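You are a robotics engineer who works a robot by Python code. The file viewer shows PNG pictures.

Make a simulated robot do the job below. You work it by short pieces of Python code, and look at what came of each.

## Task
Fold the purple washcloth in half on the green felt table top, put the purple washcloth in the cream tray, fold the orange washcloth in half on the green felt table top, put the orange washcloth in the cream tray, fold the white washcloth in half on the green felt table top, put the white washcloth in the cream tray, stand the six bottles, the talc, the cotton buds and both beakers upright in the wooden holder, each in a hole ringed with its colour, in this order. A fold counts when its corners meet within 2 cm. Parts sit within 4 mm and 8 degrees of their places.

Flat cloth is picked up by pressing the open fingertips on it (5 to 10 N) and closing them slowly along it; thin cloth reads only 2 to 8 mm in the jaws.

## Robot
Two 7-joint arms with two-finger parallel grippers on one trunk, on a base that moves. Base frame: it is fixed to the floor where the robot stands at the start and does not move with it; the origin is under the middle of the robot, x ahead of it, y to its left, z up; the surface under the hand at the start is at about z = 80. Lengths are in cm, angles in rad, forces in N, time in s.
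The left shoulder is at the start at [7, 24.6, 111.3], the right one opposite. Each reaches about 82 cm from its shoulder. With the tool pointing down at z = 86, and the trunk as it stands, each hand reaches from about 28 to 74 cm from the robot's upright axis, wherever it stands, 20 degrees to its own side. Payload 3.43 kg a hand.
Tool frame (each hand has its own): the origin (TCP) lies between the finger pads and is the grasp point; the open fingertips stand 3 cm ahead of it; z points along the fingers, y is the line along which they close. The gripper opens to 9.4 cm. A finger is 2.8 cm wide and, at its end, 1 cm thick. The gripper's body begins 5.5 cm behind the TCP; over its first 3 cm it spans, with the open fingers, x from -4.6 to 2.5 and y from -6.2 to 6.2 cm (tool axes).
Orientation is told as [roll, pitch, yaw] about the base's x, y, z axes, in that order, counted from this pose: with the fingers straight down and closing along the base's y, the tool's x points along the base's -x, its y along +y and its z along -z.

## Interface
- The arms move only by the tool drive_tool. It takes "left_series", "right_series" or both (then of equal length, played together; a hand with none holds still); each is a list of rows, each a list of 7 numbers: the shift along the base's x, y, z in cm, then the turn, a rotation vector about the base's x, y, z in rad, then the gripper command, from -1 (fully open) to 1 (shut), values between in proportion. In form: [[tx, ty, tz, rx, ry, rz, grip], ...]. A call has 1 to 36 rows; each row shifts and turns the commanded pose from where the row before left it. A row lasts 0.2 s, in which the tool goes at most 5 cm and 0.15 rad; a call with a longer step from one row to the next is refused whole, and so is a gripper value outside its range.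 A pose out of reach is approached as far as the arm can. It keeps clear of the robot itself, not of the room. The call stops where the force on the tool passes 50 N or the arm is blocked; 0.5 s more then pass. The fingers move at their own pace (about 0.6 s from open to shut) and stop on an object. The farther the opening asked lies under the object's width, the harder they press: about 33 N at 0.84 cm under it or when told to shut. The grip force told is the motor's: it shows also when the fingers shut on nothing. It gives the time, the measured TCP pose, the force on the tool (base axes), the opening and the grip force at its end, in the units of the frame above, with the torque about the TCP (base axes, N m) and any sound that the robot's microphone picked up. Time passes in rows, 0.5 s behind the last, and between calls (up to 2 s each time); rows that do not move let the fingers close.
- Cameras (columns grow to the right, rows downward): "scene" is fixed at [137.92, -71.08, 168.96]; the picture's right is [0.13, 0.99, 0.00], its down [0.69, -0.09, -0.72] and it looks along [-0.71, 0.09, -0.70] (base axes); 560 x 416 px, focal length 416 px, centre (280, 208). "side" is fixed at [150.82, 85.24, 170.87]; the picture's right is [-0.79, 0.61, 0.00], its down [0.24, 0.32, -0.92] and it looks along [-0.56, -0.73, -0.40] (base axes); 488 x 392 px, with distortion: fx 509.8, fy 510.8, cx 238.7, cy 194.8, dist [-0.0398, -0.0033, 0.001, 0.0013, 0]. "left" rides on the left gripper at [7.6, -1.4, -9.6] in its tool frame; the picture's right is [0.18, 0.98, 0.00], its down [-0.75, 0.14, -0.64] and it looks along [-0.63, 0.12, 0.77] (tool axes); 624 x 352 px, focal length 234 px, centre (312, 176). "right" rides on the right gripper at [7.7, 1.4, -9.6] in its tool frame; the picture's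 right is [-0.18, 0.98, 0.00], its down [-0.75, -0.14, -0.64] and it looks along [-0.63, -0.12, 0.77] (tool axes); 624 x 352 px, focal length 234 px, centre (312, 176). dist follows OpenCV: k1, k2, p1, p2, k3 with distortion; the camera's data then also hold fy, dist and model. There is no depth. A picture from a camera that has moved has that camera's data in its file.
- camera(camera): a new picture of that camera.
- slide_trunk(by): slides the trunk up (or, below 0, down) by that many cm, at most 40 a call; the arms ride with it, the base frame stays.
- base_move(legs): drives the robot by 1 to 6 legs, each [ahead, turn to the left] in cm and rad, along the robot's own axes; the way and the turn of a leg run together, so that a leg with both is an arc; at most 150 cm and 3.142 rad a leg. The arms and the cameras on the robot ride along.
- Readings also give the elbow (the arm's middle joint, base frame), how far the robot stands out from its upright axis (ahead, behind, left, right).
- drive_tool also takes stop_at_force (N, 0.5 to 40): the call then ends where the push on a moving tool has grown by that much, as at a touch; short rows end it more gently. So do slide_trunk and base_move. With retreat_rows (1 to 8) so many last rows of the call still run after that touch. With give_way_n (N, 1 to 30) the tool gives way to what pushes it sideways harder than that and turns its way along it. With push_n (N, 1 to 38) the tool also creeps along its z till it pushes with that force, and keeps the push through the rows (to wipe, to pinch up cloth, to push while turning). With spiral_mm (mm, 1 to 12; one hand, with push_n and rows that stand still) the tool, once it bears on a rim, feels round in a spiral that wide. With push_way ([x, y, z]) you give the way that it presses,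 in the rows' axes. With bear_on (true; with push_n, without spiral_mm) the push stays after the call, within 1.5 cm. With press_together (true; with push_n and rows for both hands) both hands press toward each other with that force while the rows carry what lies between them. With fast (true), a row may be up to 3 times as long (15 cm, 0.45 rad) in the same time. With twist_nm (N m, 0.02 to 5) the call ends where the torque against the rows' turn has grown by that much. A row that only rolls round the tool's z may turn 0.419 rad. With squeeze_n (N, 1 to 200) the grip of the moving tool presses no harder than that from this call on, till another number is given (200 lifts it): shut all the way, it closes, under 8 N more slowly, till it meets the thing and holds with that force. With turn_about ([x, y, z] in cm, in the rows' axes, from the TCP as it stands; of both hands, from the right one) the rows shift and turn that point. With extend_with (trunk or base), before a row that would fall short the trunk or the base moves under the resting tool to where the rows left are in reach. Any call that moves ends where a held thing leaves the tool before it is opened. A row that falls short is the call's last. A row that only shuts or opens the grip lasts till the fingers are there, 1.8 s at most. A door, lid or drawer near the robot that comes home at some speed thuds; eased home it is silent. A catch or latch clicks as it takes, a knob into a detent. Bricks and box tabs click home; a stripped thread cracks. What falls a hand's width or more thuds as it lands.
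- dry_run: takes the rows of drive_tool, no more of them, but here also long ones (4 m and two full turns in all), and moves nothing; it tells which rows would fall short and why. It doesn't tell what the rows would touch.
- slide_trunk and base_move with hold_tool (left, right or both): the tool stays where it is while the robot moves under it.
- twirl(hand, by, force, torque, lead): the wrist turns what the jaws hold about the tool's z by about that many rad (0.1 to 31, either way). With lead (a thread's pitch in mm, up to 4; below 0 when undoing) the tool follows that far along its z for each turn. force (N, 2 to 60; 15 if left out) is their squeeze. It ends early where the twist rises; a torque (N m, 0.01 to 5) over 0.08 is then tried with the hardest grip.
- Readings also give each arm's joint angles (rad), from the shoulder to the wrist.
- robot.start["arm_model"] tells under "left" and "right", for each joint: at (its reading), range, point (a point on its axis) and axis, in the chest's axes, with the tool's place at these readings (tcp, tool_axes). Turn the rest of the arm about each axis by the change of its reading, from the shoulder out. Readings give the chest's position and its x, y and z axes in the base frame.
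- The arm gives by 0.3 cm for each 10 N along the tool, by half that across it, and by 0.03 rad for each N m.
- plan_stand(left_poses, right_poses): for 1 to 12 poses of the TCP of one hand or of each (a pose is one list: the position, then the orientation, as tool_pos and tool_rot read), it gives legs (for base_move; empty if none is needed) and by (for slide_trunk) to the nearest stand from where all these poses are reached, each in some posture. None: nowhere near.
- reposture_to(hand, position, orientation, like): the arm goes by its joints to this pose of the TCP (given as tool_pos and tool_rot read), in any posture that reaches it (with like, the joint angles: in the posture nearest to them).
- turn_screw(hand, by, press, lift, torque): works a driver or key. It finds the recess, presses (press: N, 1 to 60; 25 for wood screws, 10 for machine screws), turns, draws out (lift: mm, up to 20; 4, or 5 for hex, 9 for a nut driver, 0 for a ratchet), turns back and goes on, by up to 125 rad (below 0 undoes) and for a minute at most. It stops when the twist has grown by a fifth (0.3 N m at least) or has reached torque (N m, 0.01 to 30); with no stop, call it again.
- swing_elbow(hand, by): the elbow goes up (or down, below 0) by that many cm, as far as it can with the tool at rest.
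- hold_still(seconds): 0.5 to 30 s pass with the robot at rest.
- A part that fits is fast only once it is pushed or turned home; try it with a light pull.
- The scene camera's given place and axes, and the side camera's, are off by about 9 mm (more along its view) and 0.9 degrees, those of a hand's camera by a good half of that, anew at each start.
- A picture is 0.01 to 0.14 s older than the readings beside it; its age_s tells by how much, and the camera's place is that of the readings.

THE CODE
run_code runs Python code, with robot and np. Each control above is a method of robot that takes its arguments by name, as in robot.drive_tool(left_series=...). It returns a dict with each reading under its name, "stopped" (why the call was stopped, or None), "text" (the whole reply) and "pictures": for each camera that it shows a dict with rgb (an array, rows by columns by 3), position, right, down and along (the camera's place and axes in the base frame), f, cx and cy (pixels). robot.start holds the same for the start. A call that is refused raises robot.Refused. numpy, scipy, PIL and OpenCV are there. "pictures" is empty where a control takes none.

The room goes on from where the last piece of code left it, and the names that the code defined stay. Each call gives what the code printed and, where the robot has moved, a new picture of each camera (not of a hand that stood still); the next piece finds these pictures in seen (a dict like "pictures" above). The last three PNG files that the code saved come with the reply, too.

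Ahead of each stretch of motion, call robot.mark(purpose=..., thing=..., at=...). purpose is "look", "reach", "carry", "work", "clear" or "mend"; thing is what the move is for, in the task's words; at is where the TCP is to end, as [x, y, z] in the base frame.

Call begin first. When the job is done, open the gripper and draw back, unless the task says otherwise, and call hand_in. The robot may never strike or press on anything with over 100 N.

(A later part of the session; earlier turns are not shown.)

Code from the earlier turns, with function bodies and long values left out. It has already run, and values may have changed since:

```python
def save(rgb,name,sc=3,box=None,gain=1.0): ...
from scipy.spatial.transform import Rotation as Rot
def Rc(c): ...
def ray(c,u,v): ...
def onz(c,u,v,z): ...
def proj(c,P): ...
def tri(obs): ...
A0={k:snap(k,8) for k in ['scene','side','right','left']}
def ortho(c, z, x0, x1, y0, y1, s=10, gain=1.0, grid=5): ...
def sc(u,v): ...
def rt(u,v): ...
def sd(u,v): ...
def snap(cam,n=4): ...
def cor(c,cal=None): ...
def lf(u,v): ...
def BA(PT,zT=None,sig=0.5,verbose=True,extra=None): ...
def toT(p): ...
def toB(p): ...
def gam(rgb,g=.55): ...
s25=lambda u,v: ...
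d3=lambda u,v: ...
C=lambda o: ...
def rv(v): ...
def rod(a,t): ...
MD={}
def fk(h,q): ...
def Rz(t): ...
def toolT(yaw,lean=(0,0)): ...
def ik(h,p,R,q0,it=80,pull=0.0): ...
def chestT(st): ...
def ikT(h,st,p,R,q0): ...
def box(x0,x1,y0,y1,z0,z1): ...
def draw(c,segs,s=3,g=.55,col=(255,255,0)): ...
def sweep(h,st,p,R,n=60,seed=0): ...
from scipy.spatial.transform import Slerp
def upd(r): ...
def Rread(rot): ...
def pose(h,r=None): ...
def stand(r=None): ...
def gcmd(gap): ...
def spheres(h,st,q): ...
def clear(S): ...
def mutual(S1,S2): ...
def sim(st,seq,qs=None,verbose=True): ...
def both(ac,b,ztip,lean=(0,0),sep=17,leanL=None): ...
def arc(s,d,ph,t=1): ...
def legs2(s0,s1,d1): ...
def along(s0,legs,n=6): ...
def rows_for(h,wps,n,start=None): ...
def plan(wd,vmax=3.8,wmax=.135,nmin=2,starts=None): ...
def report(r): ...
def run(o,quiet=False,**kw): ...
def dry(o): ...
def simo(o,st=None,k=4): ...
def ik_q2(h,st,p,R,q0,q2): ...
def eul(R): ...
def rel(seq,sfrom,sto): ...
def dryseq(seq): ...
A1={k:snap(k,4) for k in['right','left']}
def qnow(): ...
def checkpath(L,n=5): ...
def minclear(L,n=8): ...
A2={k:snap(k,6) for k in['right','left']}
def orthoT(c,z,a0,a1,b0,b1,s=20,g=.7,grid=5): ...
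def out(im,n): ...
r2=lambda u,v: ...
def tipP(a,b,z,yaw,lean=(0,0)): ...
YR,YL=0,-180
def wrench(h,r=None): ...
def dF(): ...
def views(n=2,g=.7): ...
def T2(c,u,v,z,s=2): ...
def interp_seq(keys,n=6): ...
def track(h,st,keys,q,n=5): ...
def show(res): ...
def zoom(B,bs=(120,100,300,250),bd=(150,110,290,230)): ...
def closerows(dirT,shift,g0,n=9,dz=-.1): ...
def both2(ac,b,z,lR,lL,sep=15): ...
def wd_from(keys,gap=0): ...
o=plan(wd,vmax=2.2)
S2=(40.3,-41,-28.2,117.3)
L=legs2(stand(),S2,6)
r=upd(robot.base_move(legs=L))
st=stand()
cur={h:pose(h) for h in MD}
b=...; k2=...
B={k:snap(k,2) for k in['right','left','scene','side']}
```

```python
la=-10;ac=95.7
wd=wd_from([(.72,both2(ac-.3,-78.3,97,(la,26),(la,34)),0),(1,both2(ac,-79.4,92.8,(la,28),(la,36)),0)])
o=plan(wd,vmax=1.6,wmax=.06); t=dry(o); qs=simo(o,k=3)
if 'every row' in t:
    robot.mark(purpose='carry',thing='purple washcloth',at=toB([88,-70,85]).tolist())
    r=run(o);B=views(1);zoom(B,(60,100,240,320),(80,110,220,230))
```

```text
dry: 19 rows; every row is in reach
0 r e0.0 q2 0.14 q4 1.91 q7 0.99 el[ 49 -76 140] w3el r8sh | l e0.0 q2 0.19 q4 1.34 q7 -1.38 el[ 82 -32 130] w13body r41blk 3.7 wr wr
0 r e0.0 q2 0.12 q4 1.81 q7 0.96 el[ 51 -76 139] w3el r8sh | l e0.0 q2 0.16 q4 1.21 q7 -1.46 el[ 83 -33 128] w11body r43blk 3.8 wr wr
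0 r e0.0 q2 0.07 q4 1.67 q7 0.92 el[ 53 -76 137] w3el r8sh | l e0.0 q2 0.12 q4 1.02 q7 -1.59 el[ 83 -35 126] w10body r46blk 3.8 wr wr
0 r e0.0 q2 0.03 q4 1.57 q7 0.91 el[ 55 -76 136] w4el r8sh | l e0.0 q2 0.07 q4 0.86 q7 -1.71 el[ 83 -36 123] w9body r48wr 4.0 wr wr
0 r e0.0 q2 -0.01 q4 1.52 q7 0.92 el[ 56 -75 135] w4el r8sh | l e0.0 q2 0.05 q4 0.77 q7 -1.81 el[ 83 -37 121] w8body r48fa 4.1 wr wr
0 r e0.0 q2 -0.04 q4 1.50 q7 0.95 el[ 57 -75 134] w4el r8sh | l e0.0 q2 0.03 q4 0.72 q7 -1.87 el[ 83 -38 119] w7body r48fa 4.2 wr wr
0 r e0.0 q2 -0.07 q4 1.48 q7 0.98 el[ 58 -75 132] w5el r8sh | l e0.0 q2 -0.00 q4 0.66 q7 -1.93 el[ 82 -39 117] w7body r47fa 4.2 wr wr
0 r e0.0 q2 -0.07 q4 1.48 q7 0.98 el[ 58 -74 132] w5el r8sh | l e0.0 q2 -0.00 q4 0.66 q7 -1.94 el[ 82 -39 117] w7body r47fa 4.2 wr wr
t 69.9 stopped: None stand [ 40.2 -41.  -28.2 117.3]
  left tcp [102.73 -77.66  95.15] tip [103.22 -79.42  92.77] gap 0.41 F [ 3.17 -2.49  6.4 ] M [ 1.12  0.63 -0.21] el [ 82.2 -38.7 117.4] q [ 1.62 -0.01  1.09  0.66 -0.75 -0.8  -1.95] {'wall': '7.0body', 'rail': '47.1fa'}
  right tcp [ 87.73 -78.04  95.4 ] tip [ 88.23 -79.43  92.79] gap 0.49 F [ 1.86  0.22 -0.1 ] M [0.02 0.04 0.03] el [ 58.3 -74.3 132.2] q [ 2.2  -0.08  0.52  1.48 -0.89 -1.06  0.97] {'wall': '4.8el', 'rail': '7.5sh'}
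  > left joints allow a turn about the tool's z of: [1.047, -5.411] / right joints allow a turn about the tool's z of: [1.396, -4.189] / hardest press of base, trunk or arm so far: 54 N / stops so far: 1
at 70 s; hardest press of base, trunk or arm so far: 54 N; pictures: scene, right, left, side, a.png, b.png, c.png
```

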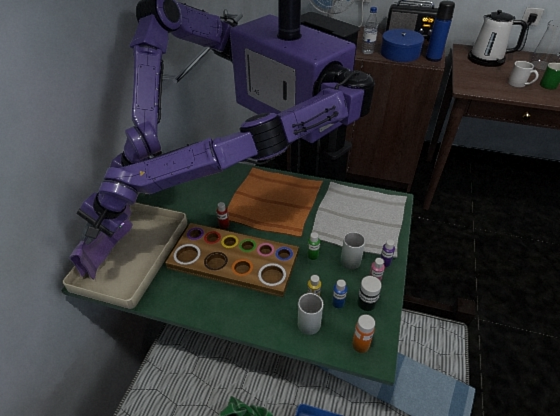

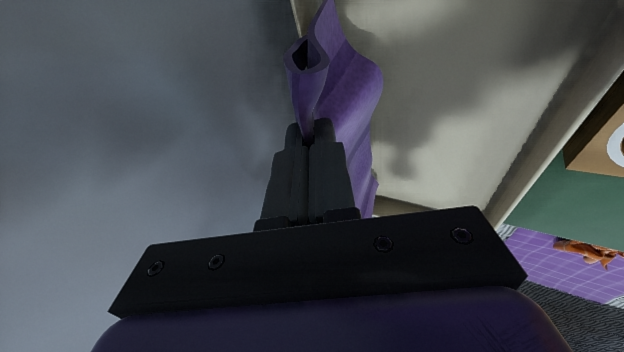

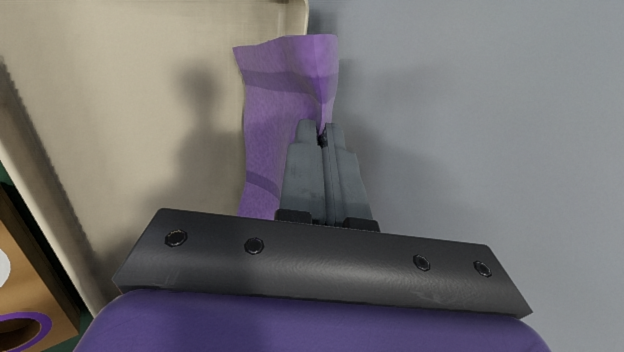

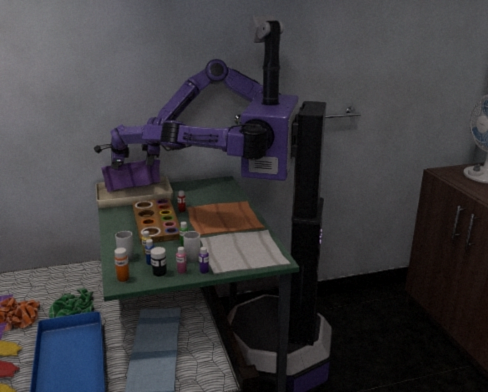

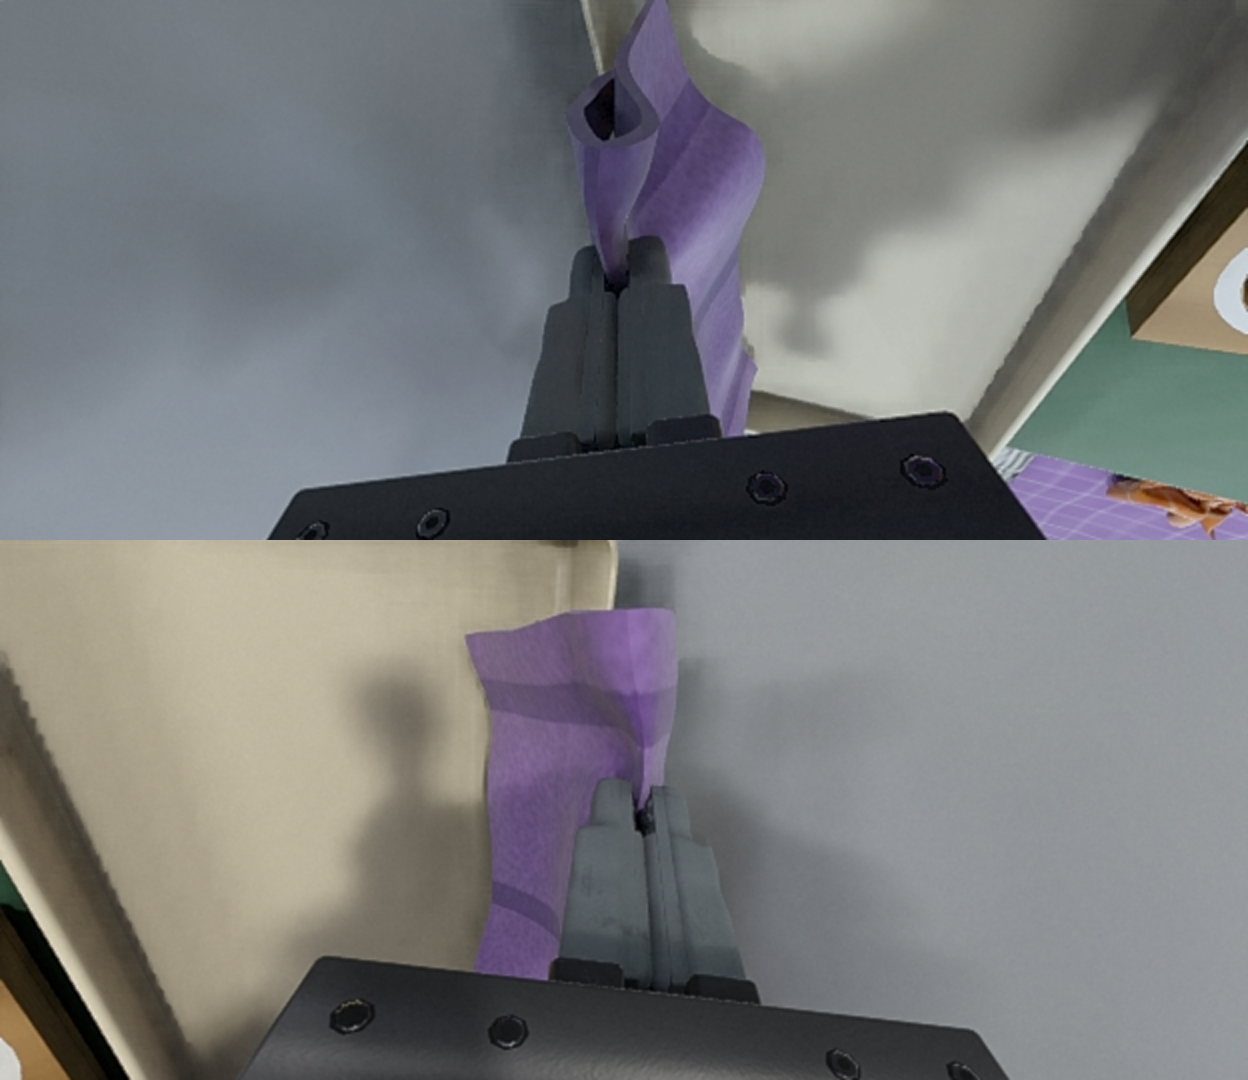

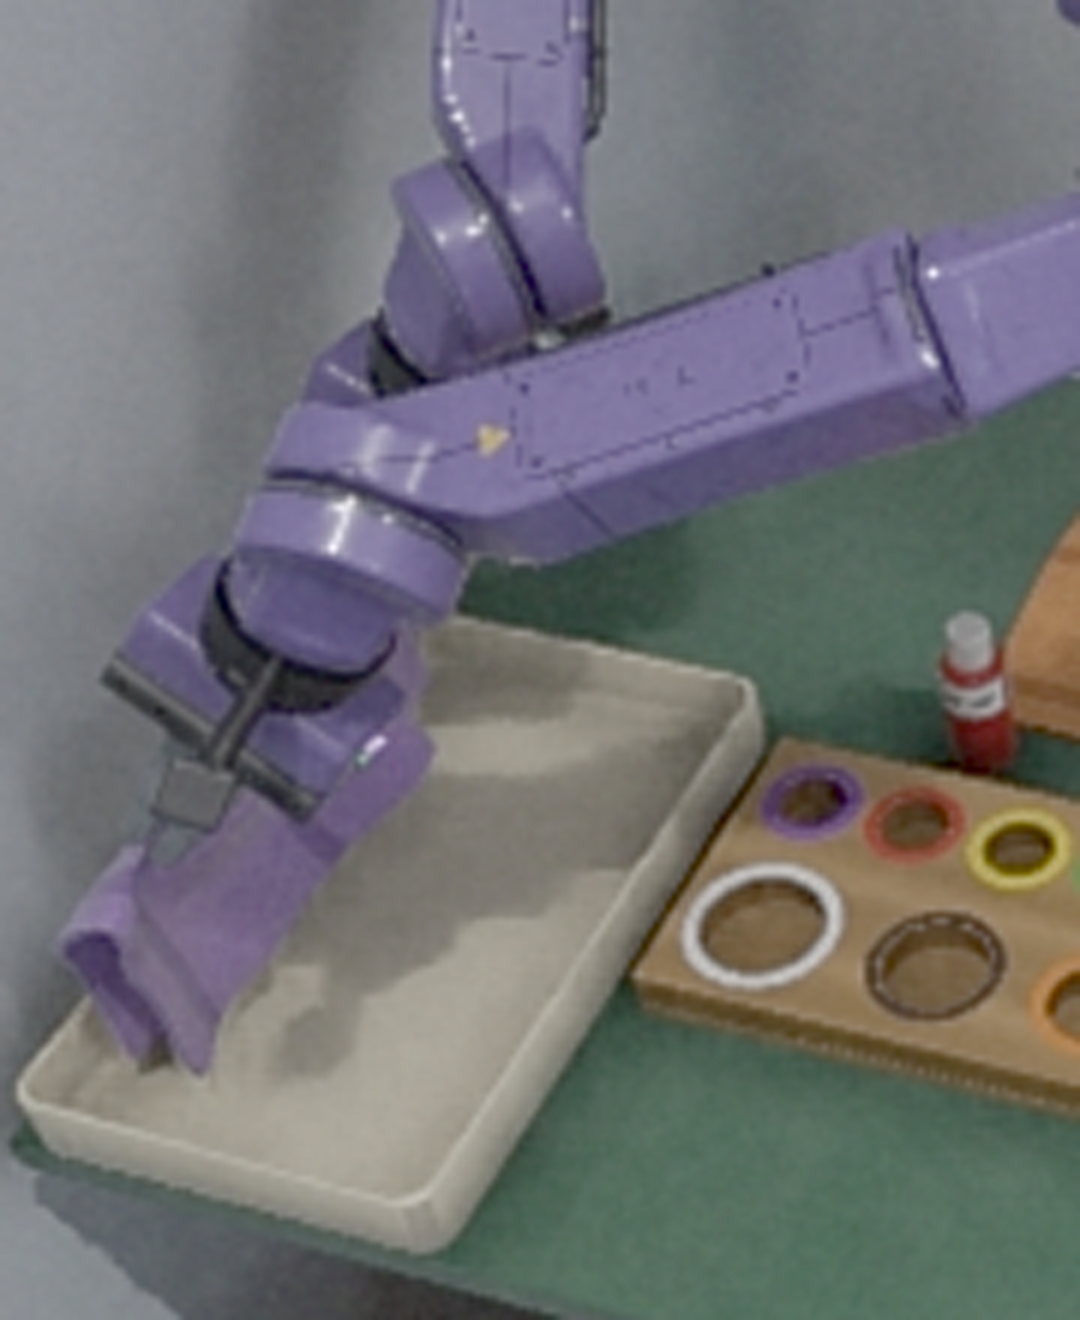

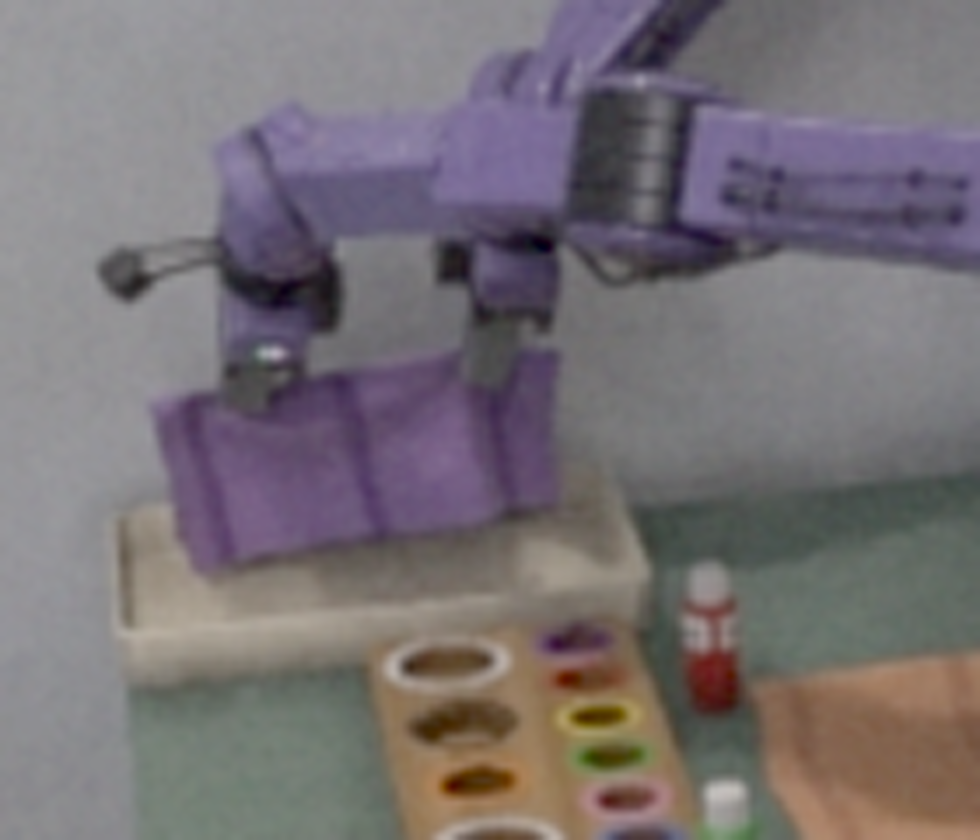

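```python
def bk(ac,b,z,lR,lL,dzL=0,sep=15):
    return {'right':tipP(ac-sep/2,b,z,YR,lR),'left':tipP(ac+sep/2,b,z+dzL,YL,lL)}
ac=95.9
wd=wd_from([(.22,bk(ac,-78.3,90.9,(-5,26),(-10,33),.8,15.2),0),(.48,bk(ac,-75,88.7,(-3,21),(-8,28),.6,15.2),0),(.7,bk(ac,-71.9,85.7,(-3,17),(-8,23),.3,15.2),0),(.87,bk(ac,-70.1,83.3,(-3,15),(-8,20),0,15.2),0),(1,bk(ac,-69.3,82.2,(-3,14),(-8,18),0,15.2),0)])
o=plan(wd,vmax=1.2,wmax=.06); t=dry(o); qs=simo(o,k=3)
```

```text
dry: 20 rows; every row is in reach
0 r e0.0 q2 -0.08 q4 1.48 q7 0.97 el[ 58 -74 132] w5el r8sh | l e0.0 q2 -0.01 q4 0.66 q7 -1.95 el[ 82 -39 117] w7body r47fa 4.2 wr wr
0 r e0.0 q2 -0.09 q4 1.42 q7 0.94 el[ 59 -74 131] w5el r8sh | l e0.0 q2 -0.02 q4 0.64 q7 -1.94 el[ 82 -39 117] w7body r47fa 3.3 wr wr
0 r e0.0 q2 -0.10 q4 1.35 q7 0.91 el[ 60 -74 130] w5el r8sh | l e0.0 q2 -0.01 q4 0.65 q7 -1.92 el[ 82 -39 117] w8body r47fa 2.4 wr wr
0 r e0.0 q2 -0.11 q4 1.32 q7 0.90 el[ 60 -74 129] w5el r8sh | l e0.0 q2 0.04 q4 0.71 q7 -1.90 el[ 83 -38 117] w10body r48fa 2.4 wr wr
0 r e0.0 q2 -0.13 q4 1.30 q7 0.90 el[ 61 -74 127] w5el r8sh | l e0.0 q2 0.07 q4 0.77 q7 -1.87 el[ 83 -37 117] w11body r49fa 2.4 wr wr
0 r e0.0 q2 -0.15 q4 1.28 q7 0.91 el[ 62 -73 126] w6el r8sh | l e0.0 q2 0.09 q4 0.79 q7 -1.85 el[ 84 -36 117] w13body r49fa 2.3 wr wr
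0 r e0.0 q2 -0.17 q4 1.25 q7 0.91 el[ 62 -73 124] w6el r8sh | l e0.0 q2 0.08 q4 0.78 q7 -1.84 el[ 84 -36 116] w14body r49fa 2.2 wr wr
0 r e0.0 q2 -0.18 q4 1.24 q7 0.91 el[ 62 -73 124] w6el r8sh | l e0.0 q2 0.07 q4 0.77 q7 -1.84 el[ 84 -36 116] w14body r49fa 2.2 wr wr
at 70 s; hardest press of base, trunk or arm so far: 54 N; pictures: scene, side
```

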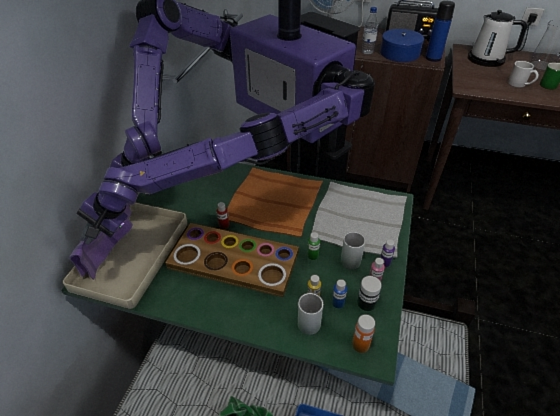

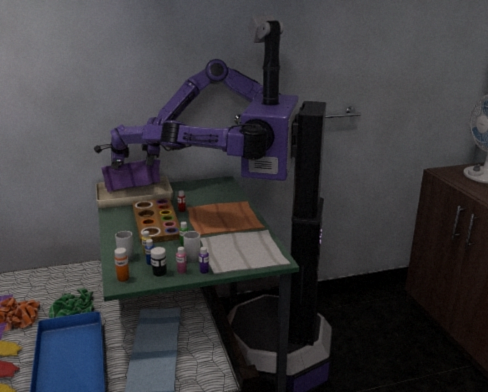

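```python
wd=wd_from([(.22,bk(ac,-78.3,90.9,(-7,26),(-9,34),.8,15.3),0),(.48,bk(ac,-75,88.7,(-5,21),(-7,29),.6,15.3),0),(.7,bk(ac,-71.9,85.7,(-5,17),(-6.5,24),.3,15.3),0),(.87,bk(ac,-70.1,83.3,(-5,14),(-6.5,21),0,15.3),0),(1,bk(ac,-69.3,82.2,(-5,13),(-6.5,19),0,15.3),0)])
o=plan(wd,vmax=1.2,wmax=.06); t=dry(o); qs=simo(o,k=5)
if 'every row' in t:
    r=run(o);B=views(1);zoom(B,(60,100,240,320),(80,110,220,230))
```

```text
dry: 20 rows; every row is in reach
0 r e0.0 q2 -0.08 q4 1.48 q7 0.97 el[ 58 -74 132] w5el r8sh | l e0.0 q2 -0.01 q4 0.66 q7 -1.95 el[ 82 -39 117] w7body r47fa 4.2 wr wr
0 r e0.0 q2 -0.09 q4 1.41 q7 0.94 el[ 59 -74 130] w5el r8sh | l e0.0 q2 -0.00 q4 0.64 q7 -1.96 el[ 82 -39 117] w8body r48fa 3.7 wr wr
0 r e0.0 q2 -0.11 q4 1.36 q7 0.92 el[ 60 -74 129] w5el r8sh | l e0.0 q2 0.06 q4 0.71 q7 -1.92 el[ 83 -37 117] w10body r49fa 3.7 wr wr
0 r e0.0 q2 -0.14 q4 1.32 q7 0.93 el[ 61 -74 126] w5el r8sh | l e0.0 q2 0.09 q4 0.77 q7 -1.89 el[ 84 -36 116] w13body r50fa 3.8 wr wr
0 r e0.0 q2 -0.15 q4 1.29 q7 0.92 el[ 62 -74 125] w6el r8sh | l e0.0 q2 0.08 q4 0.75 q7 -1.88 el[ 84 -36 115] w14body r50fa 3.7 wr wr
t 74.6 stopped: None stand [ 40.2 -40.9 -28.2 117.4]
  left tcp [103.19 -68.33  85.08] tip [103.51 -69.33  82.27] gap 0.41 F [ 2.27 -3.18  8.4 ] M [ 0.83  0.65 -0.09] el [ 83.8 -35.9 115. ] q [ 1.54  0.1   0.99  0.76 -0.81 -0.95 -1.87] {'wall': '14.0body', 'rail': '50.0fa'}
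  right tcp [ 88.02 -68.63  85.11] tip [ 88.28 -69.32  82.2 ] gap 0.49 F [ 2.23 -0.17 -0.6 ] M [-0.17 -0.07  0.03] el [ 61.9 -73.2 124.7] q [ 1.92 -0.17  0.6   1.29 -0.79 -1.01  0.93] {'wall': '5.9el', 'rail': '7.7sh'}
  > left joints allow a turn about the tool's z of: [1.222, -5.411] / right joints allow a turn about the tool's z of: [1.571, -4.189] / hardest press of base, trunk or arm so far: 54 N / stops so far: 1
at 75 s; hardest press of base, trunk or arm so far: 54 N; pictures: scene, right, left, side, a.png, b.png, c.png
```

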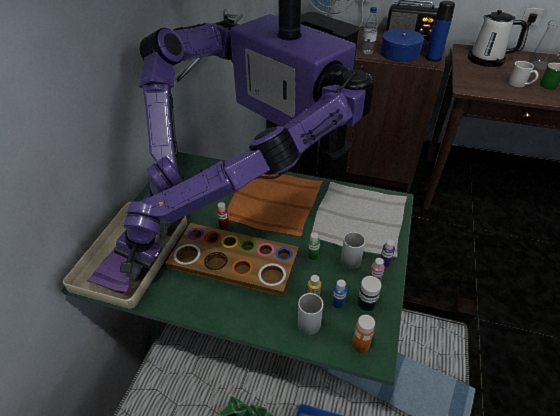

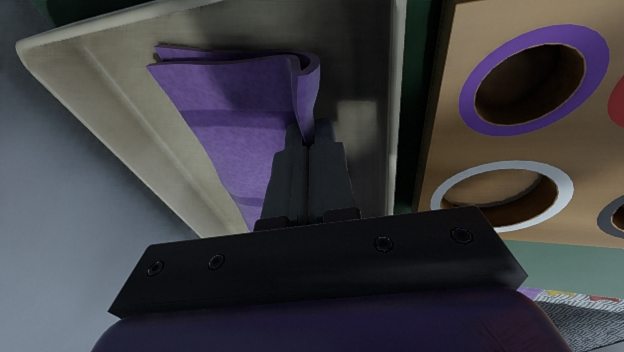

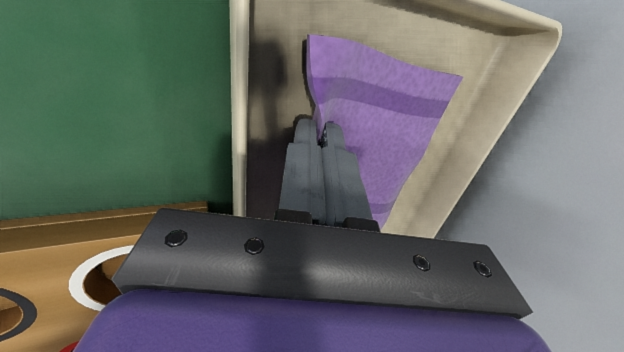

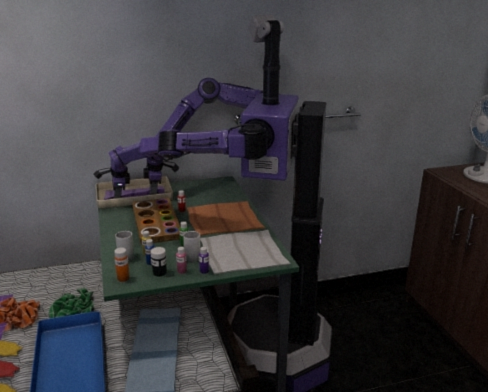

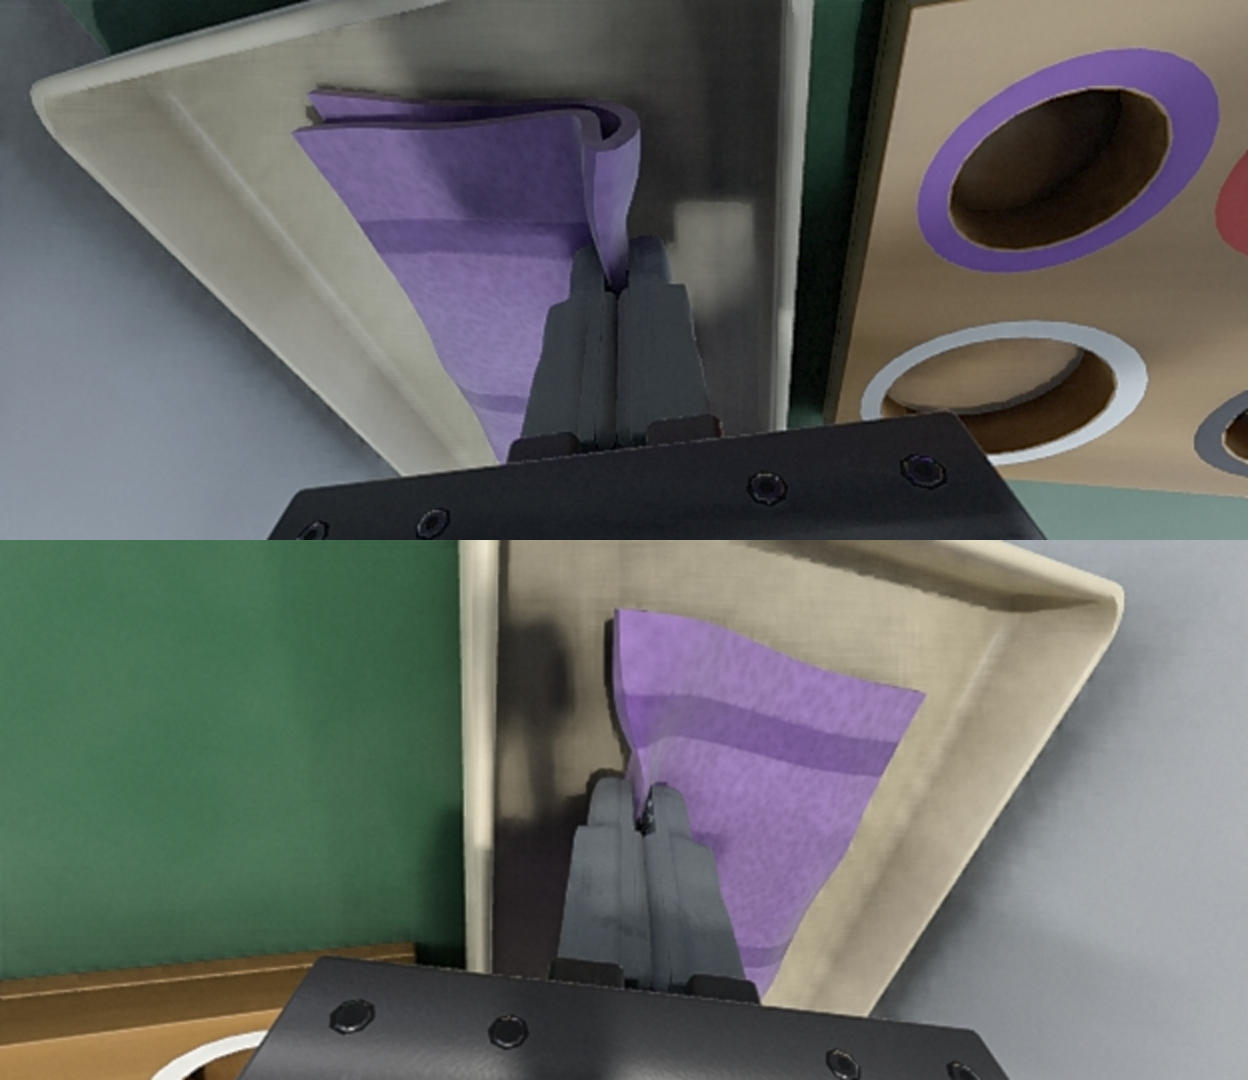

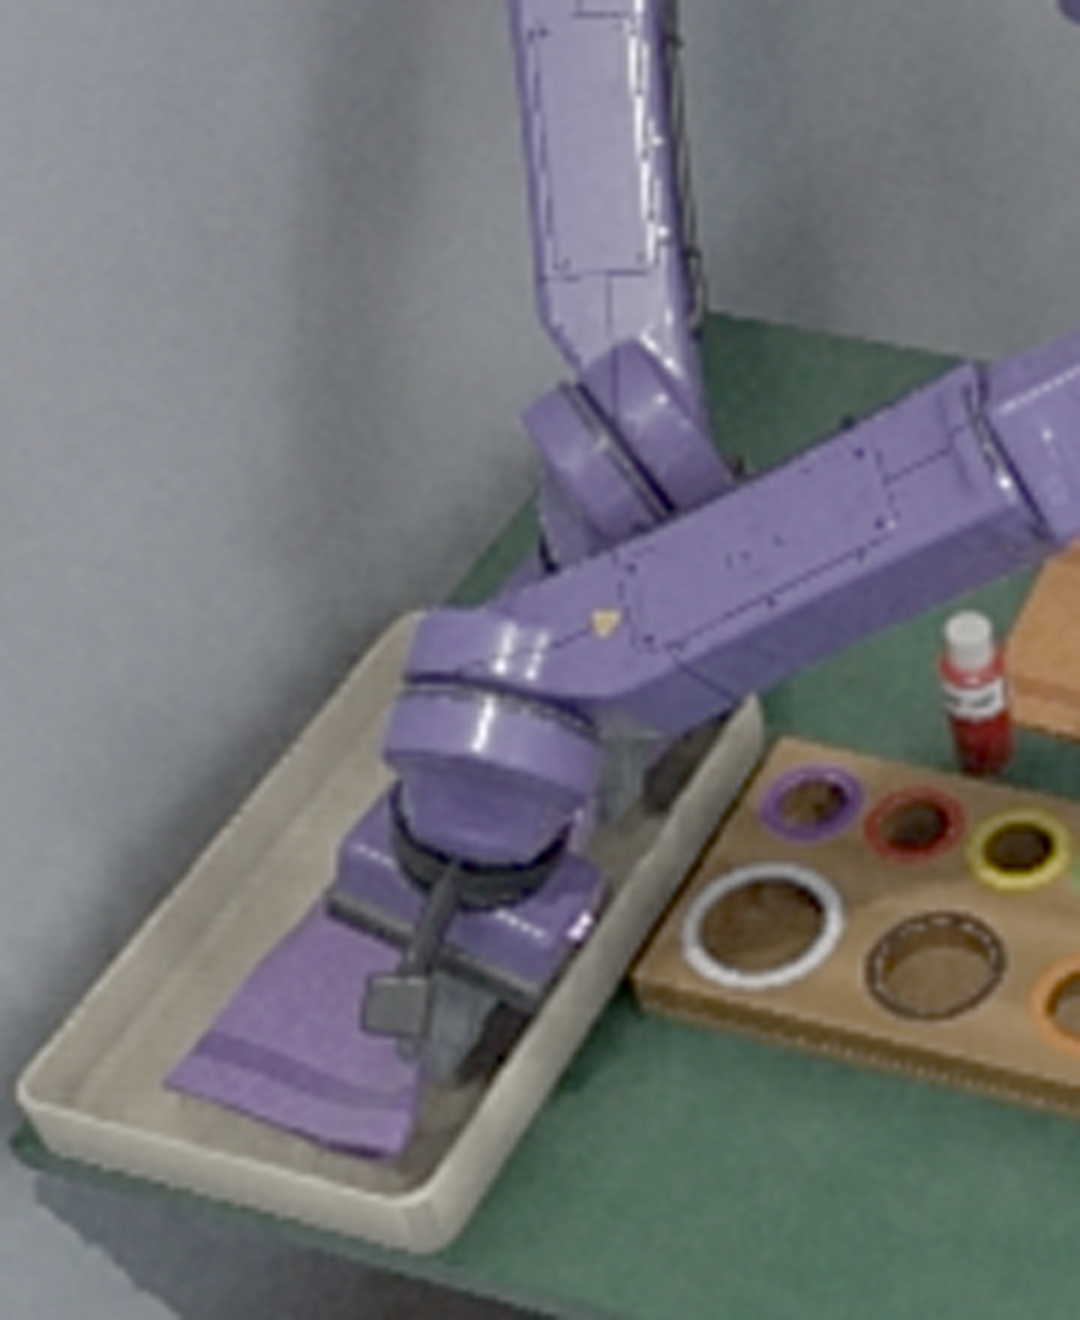

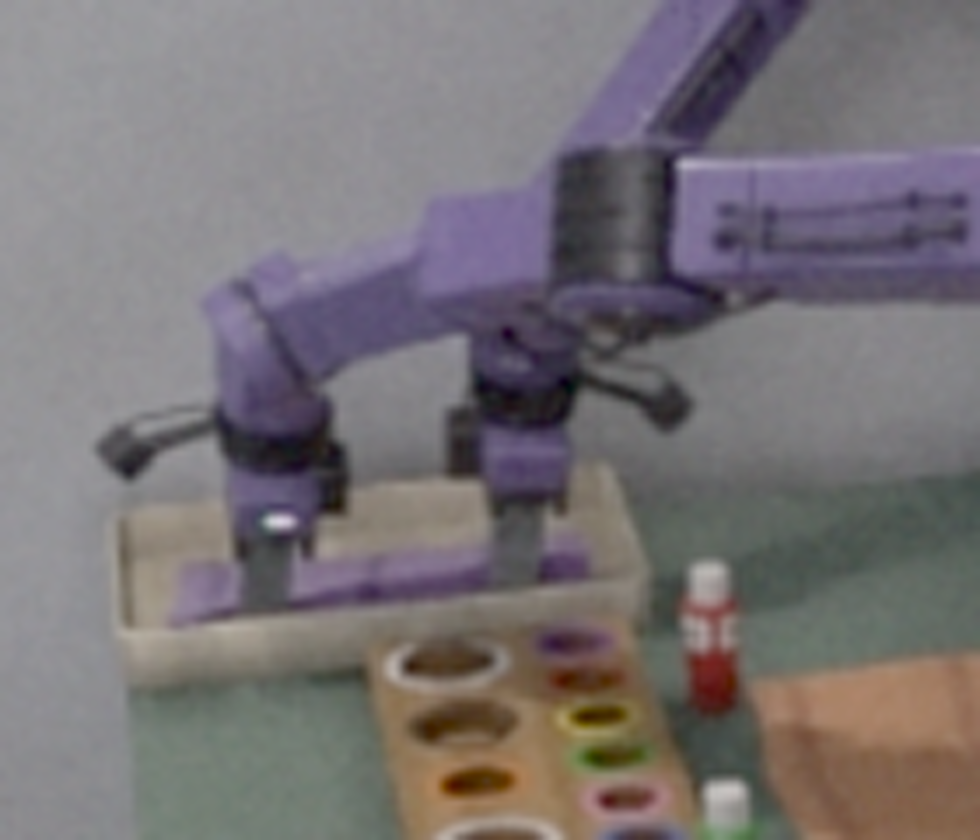

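```python
wd=wd_from([(.42,bk(ac,-69.1,82.9,(-5,13),(-6.5,18),0,15.3),3.3),(.7,bk(ac-.2,-68.6,85.3,(-5,11),(-6.5,16),0,15.3),3.8),(1,bk(ac-.6,-68.3,89,(-5,9),(-6.5,14),0,15.5),4.4)])
o=plan(wd,vmax=1.6,wmax=.06,nmin=10); t=dry(o); qs=simo(o,k=5)
if 'every row' in t:
    robot.mark(purpose='clear',thing='purple washcloth',at=toB(wd['right'][-1][1]).tolist())
    r=run(o);B={k:snap(k,4) for k in['right','left','scene','side']};A4=B
    out(np.hstack([orthoT(B['right'],81.3,78,113,-86,-62,26),orthoT(B['left'],81.3,78,113,-86,-62,26)]),'a.png');zoom(B,(60,180,200,320),(80,140,200,220))
```

```text
dry: 10 rows; every row is in reach
0 r e0.0 q2 -0.17 q4 1.29 q7 0.93 el[ 62 -73 125] w6el r8sh | l e0.0 q2 0.10 q4 0.75 q7 -1.87 el[ 84 -36 115] w14body r50fa 3.7 wr wr
0 r e0.0 q2 -0.15 q4 1.31 q7 0.91 el[ 62 -74 125] w6el r8sh | l e0.0 q2 0.09 q4 0.76 q7 -1.83 el[ 84 -36 116] w14body r50fa 3.7 fa wr
0 r e0.0 q2 -0.06 q4 1.41 q7 0.88 el[ 60 -75 129] w4el r8sh | l e0.0 q2 0.12 q4 0.86 q7 -1.72 el[ 84 -35 120] w14body r50fa 3.9 wr wr
t 77.2 stopped: None stand [ 40.2 -40.9 -28.2 117.4]
  left tcp [102.75 -67.65  91.76] tip [103.09 -68.36  88.86] gap 4.32 F [ 4.48 -3.03  5.8 ] M [ 0.8   0.63 -0.02] el [ 83.9 -35.7 119.7] q [ 1.71  0.11  0.96  0.85 -0.73 -1.14 -1.73] {'wall': '13.8body', 'rail': '49.9fa'}
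  right tcp [ 87.25 -67.84  91.89] tip [ 87.5  -68.29  88.94] gap 4.47 F [-0.35  0.07 -0.6 ] M [-0.06 -0.06  0.02] el [ 59.5 -75.8 128.9] q [ 2.06 -0.04  0.72  1.42 -0.71 -1.09  0.89] {'wall': '3.3el', 'rail': '7.6sh'}
  > left joints allow a turn about the tool's z of: [1.396, -5.236] / right joints allow a turn about the tool's z of: [1.745, -4.189] / hardest press of base, trunk or arm so far: 54 N / stops so far: 1
at 77 s; hardest press of base, trunk or arm so far: 54 N; pictures: scene, right, left, side, a.png, b.png, c.png
```

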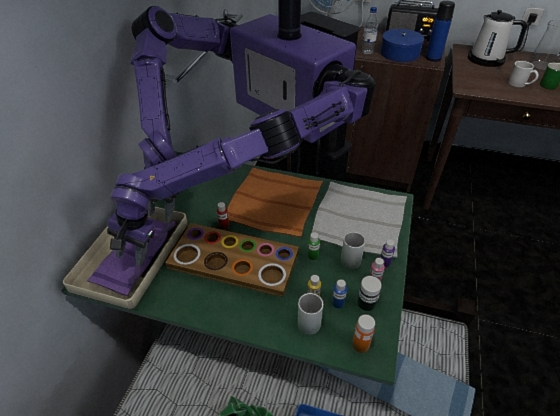

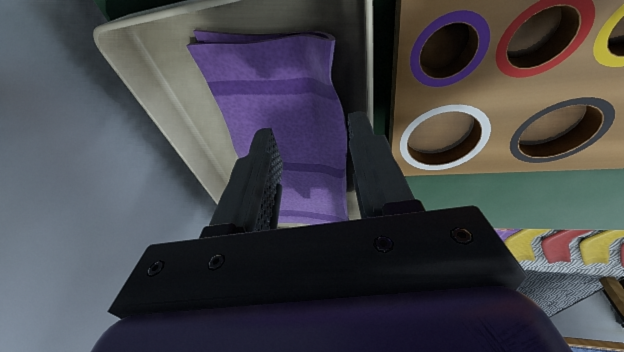

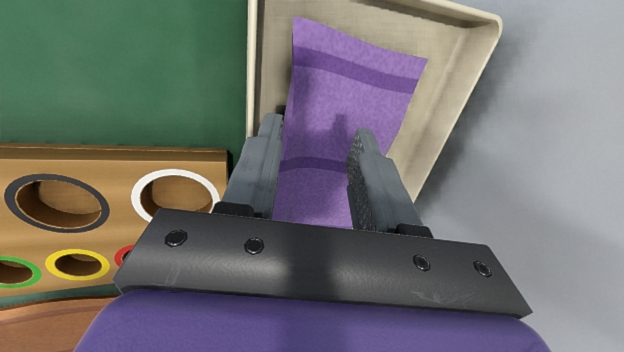

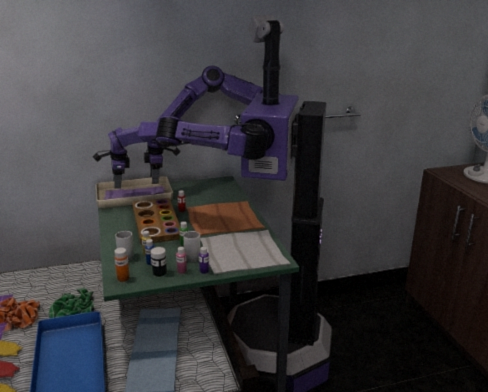

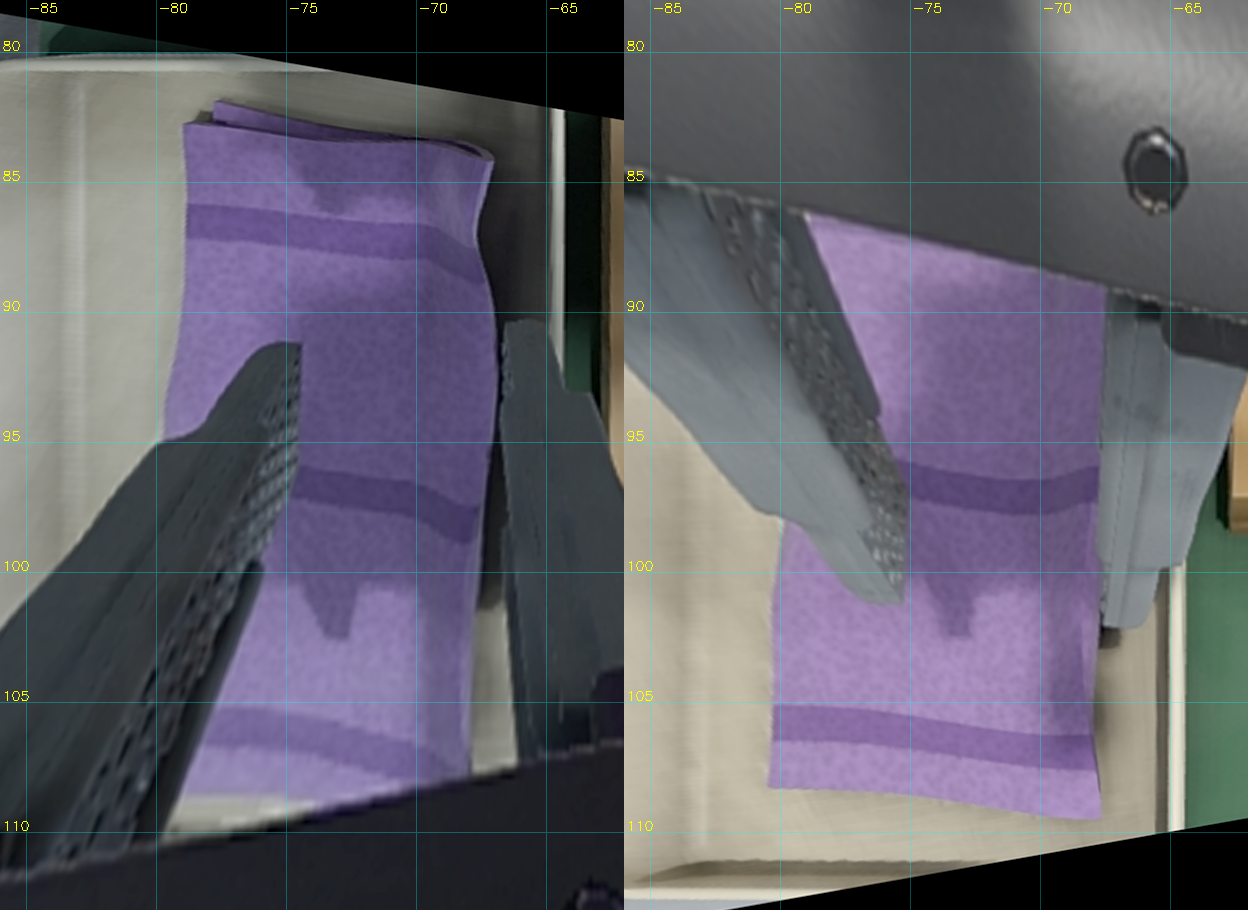

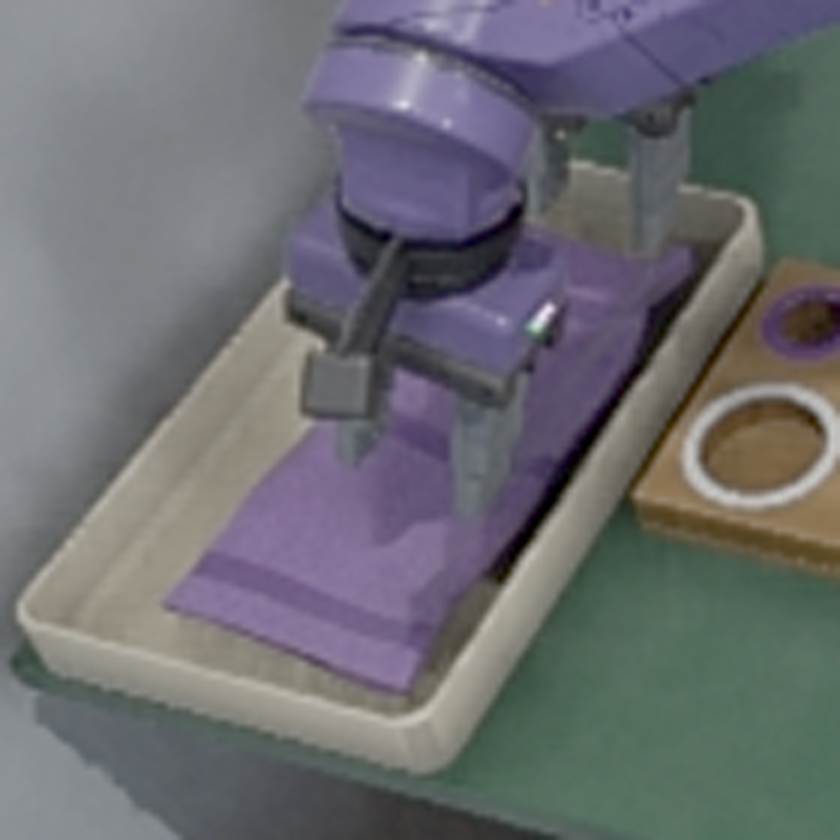

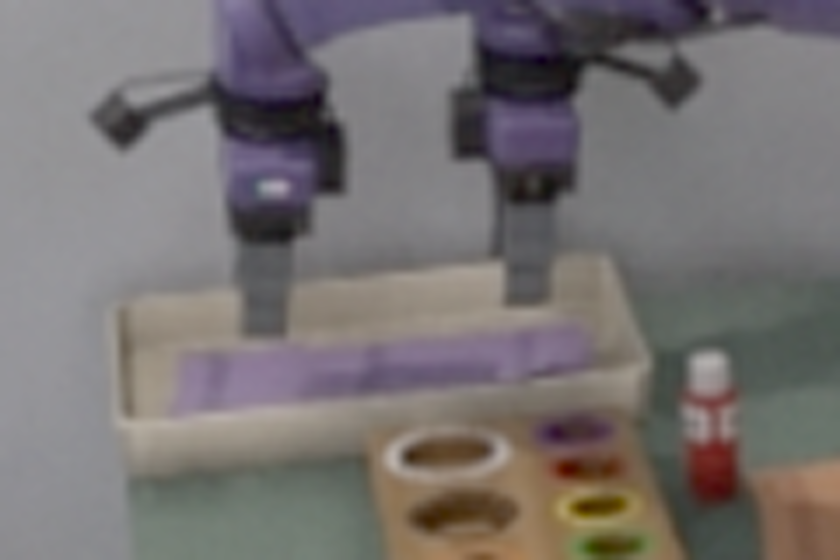

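```python
out(np.hstack([orthoT(A0['right'],80.55,47,80,-58,0,18)]),'a.png')
out(np.hstack([orthoT(A1['right'],80.55,47,80,-32,2,22),orthoT(A2['right'],80.55,47,80,-58,-26,22)]),'b.png')
def side2(a,bc,z,lean=(0,0),sep=17,aL=None):
    return {'right':tipP(a,bc-sep/2,z,90,lean),'left':tipP(a if aL is None else aL,bc+sep/2,z,-90,lean)}
st=stand();cur={h:pose(h) for h in MD}
LB=[[-20,np.radians(20)]];S3=along(st,LB,1)[-1];print(S3)
pre=rel([side2(66,-42.9,100)],S3,st)[0];print({h:pre[h][0] for h in pre})
mid={h:(cur[h][0]*.75+pre[h][0]*.25+[0,0,3],Slerp([0,1],Rot.from_matrix([cur[h][1],pre[h][1]]))(.2).as_matrix()) for h in cur}
wd=wd_from([(.25,mid,4.8),(1,pre,5.6)]);o=plan(wd);dry(o);qs=simo(o,k=2)
seq=[side2(66,-42.9,100),side2(63.8,-42.9,80.4),side2(70,-42.9,92,(-10,0)),side2(59,-42.9,81.8,(-14,0)),side2(59.5,-42.9,80.6,sep=16)]
carry=rel([both2(84.5,-70,101.3,(-4,16),(-4,16),16)],S2,S3)[0]
seq+=[side2(62,-42.9,92,(-8,0),16),carry]
a=track('right',S3,seq,qs['right']);b=track('left',S3,seq,qs['left']);print(show(a),'||',show(b));print(a[-1][0],b[-1][0],spheres('right',S2,a[-1][0])[8][1])
```

```text
(np.float64(21.318920991484543), np.float64(-34.72523142363249), np.float64(-8.227108773564538), np.float64(117.35))
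{'right': array([ 76.5, -71.9, 103. ]), 'left': array([ 82.32, -55.93, 103.  ])}
dry: 12 rows; every row is in reach
0 l e0.0 q2 0.11 q4 0.85 q7 -1.73 el[ 84 -36 120] w14body r50fa | r e0.0 q2 -0.04 q4 1.42 q7 0.89 el[ 60 -76 129] w3el r8sh 3.9 wr wr
0 l e0.0 q2 0.17 q4 1.05 q7 -1.54 el[ 84 -34 123] w15body r48wr | r e0.0 q2 0.03 q4 1.49 q7 0.80 el[ 58 -77 131] w2el r8sh 3.2 wr wr
0 l e0.0 q2 0.22 q4 1.32 q7 -1.19 el[ 83 -31 128] w17body r46wr | r e0.0 q2 0.16 q4 1.61 q7 0.61 el[ 55 -80 132] w-1el r8sh 2.3 wr wr
0 l e0.0 q2 0.23 q4 1.52 q7 -0.86 el[ 82 -30 132] w19body r43blk | r e0.0 q2 0.28 q4 1.69 q7 0.38 el[ 53 -82 133] w-3el r8sh 2.3 wr wr
0 l e0.0 q2 0.22 q4 1.68 q7 -0.57 el[ 80 -29 136] w22wr r40blk | r e0.0 q2 0.39 q4 1.76 q7 0.14 el[ 51 -85 133] w-6el r8sh 3.1 wr wr
0 l e0.0 q2 0.21 q4 1.82 q7 -0.31 el[ 77 -28 138] w23wr r38blk | r e0.0 q2 0.49 q4 1.82 q7 -0.09 el[ 49 -87 132] w-8el r8sh 4.8 wr wr
0 l e0.0 q2 0.20 q4 1.89 q7 -0.19 el[ 76 -28 139] w24wr r38body | r e0.0 q2 0.54 q4 1.85 q7 -0.20 el[ 48 -88 131] w-8el r8sh 5.8 wr wr
0.45/-74 | 0.50/-75 | 0.51/-76 | 0.45/-75 | 0.55/-76 | 0.20/-66 || -0.06/-18 | 0.03/-15 | -0.35/-25 | 0.00/-17 | 0.12/-13 | 0.24/-11
[ 2.51  0.2   0.79  1.93 -0.65 -1.28  1.09] [ 1.98  0.24  1.13  1.32 -0.77 -1.28 -1.34] [ 49.63 -78.04 139.29]
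at 77 s; hardest press of base, trunk or arm so far: 54 N; pictures: scene, side, a.png, b.png
```

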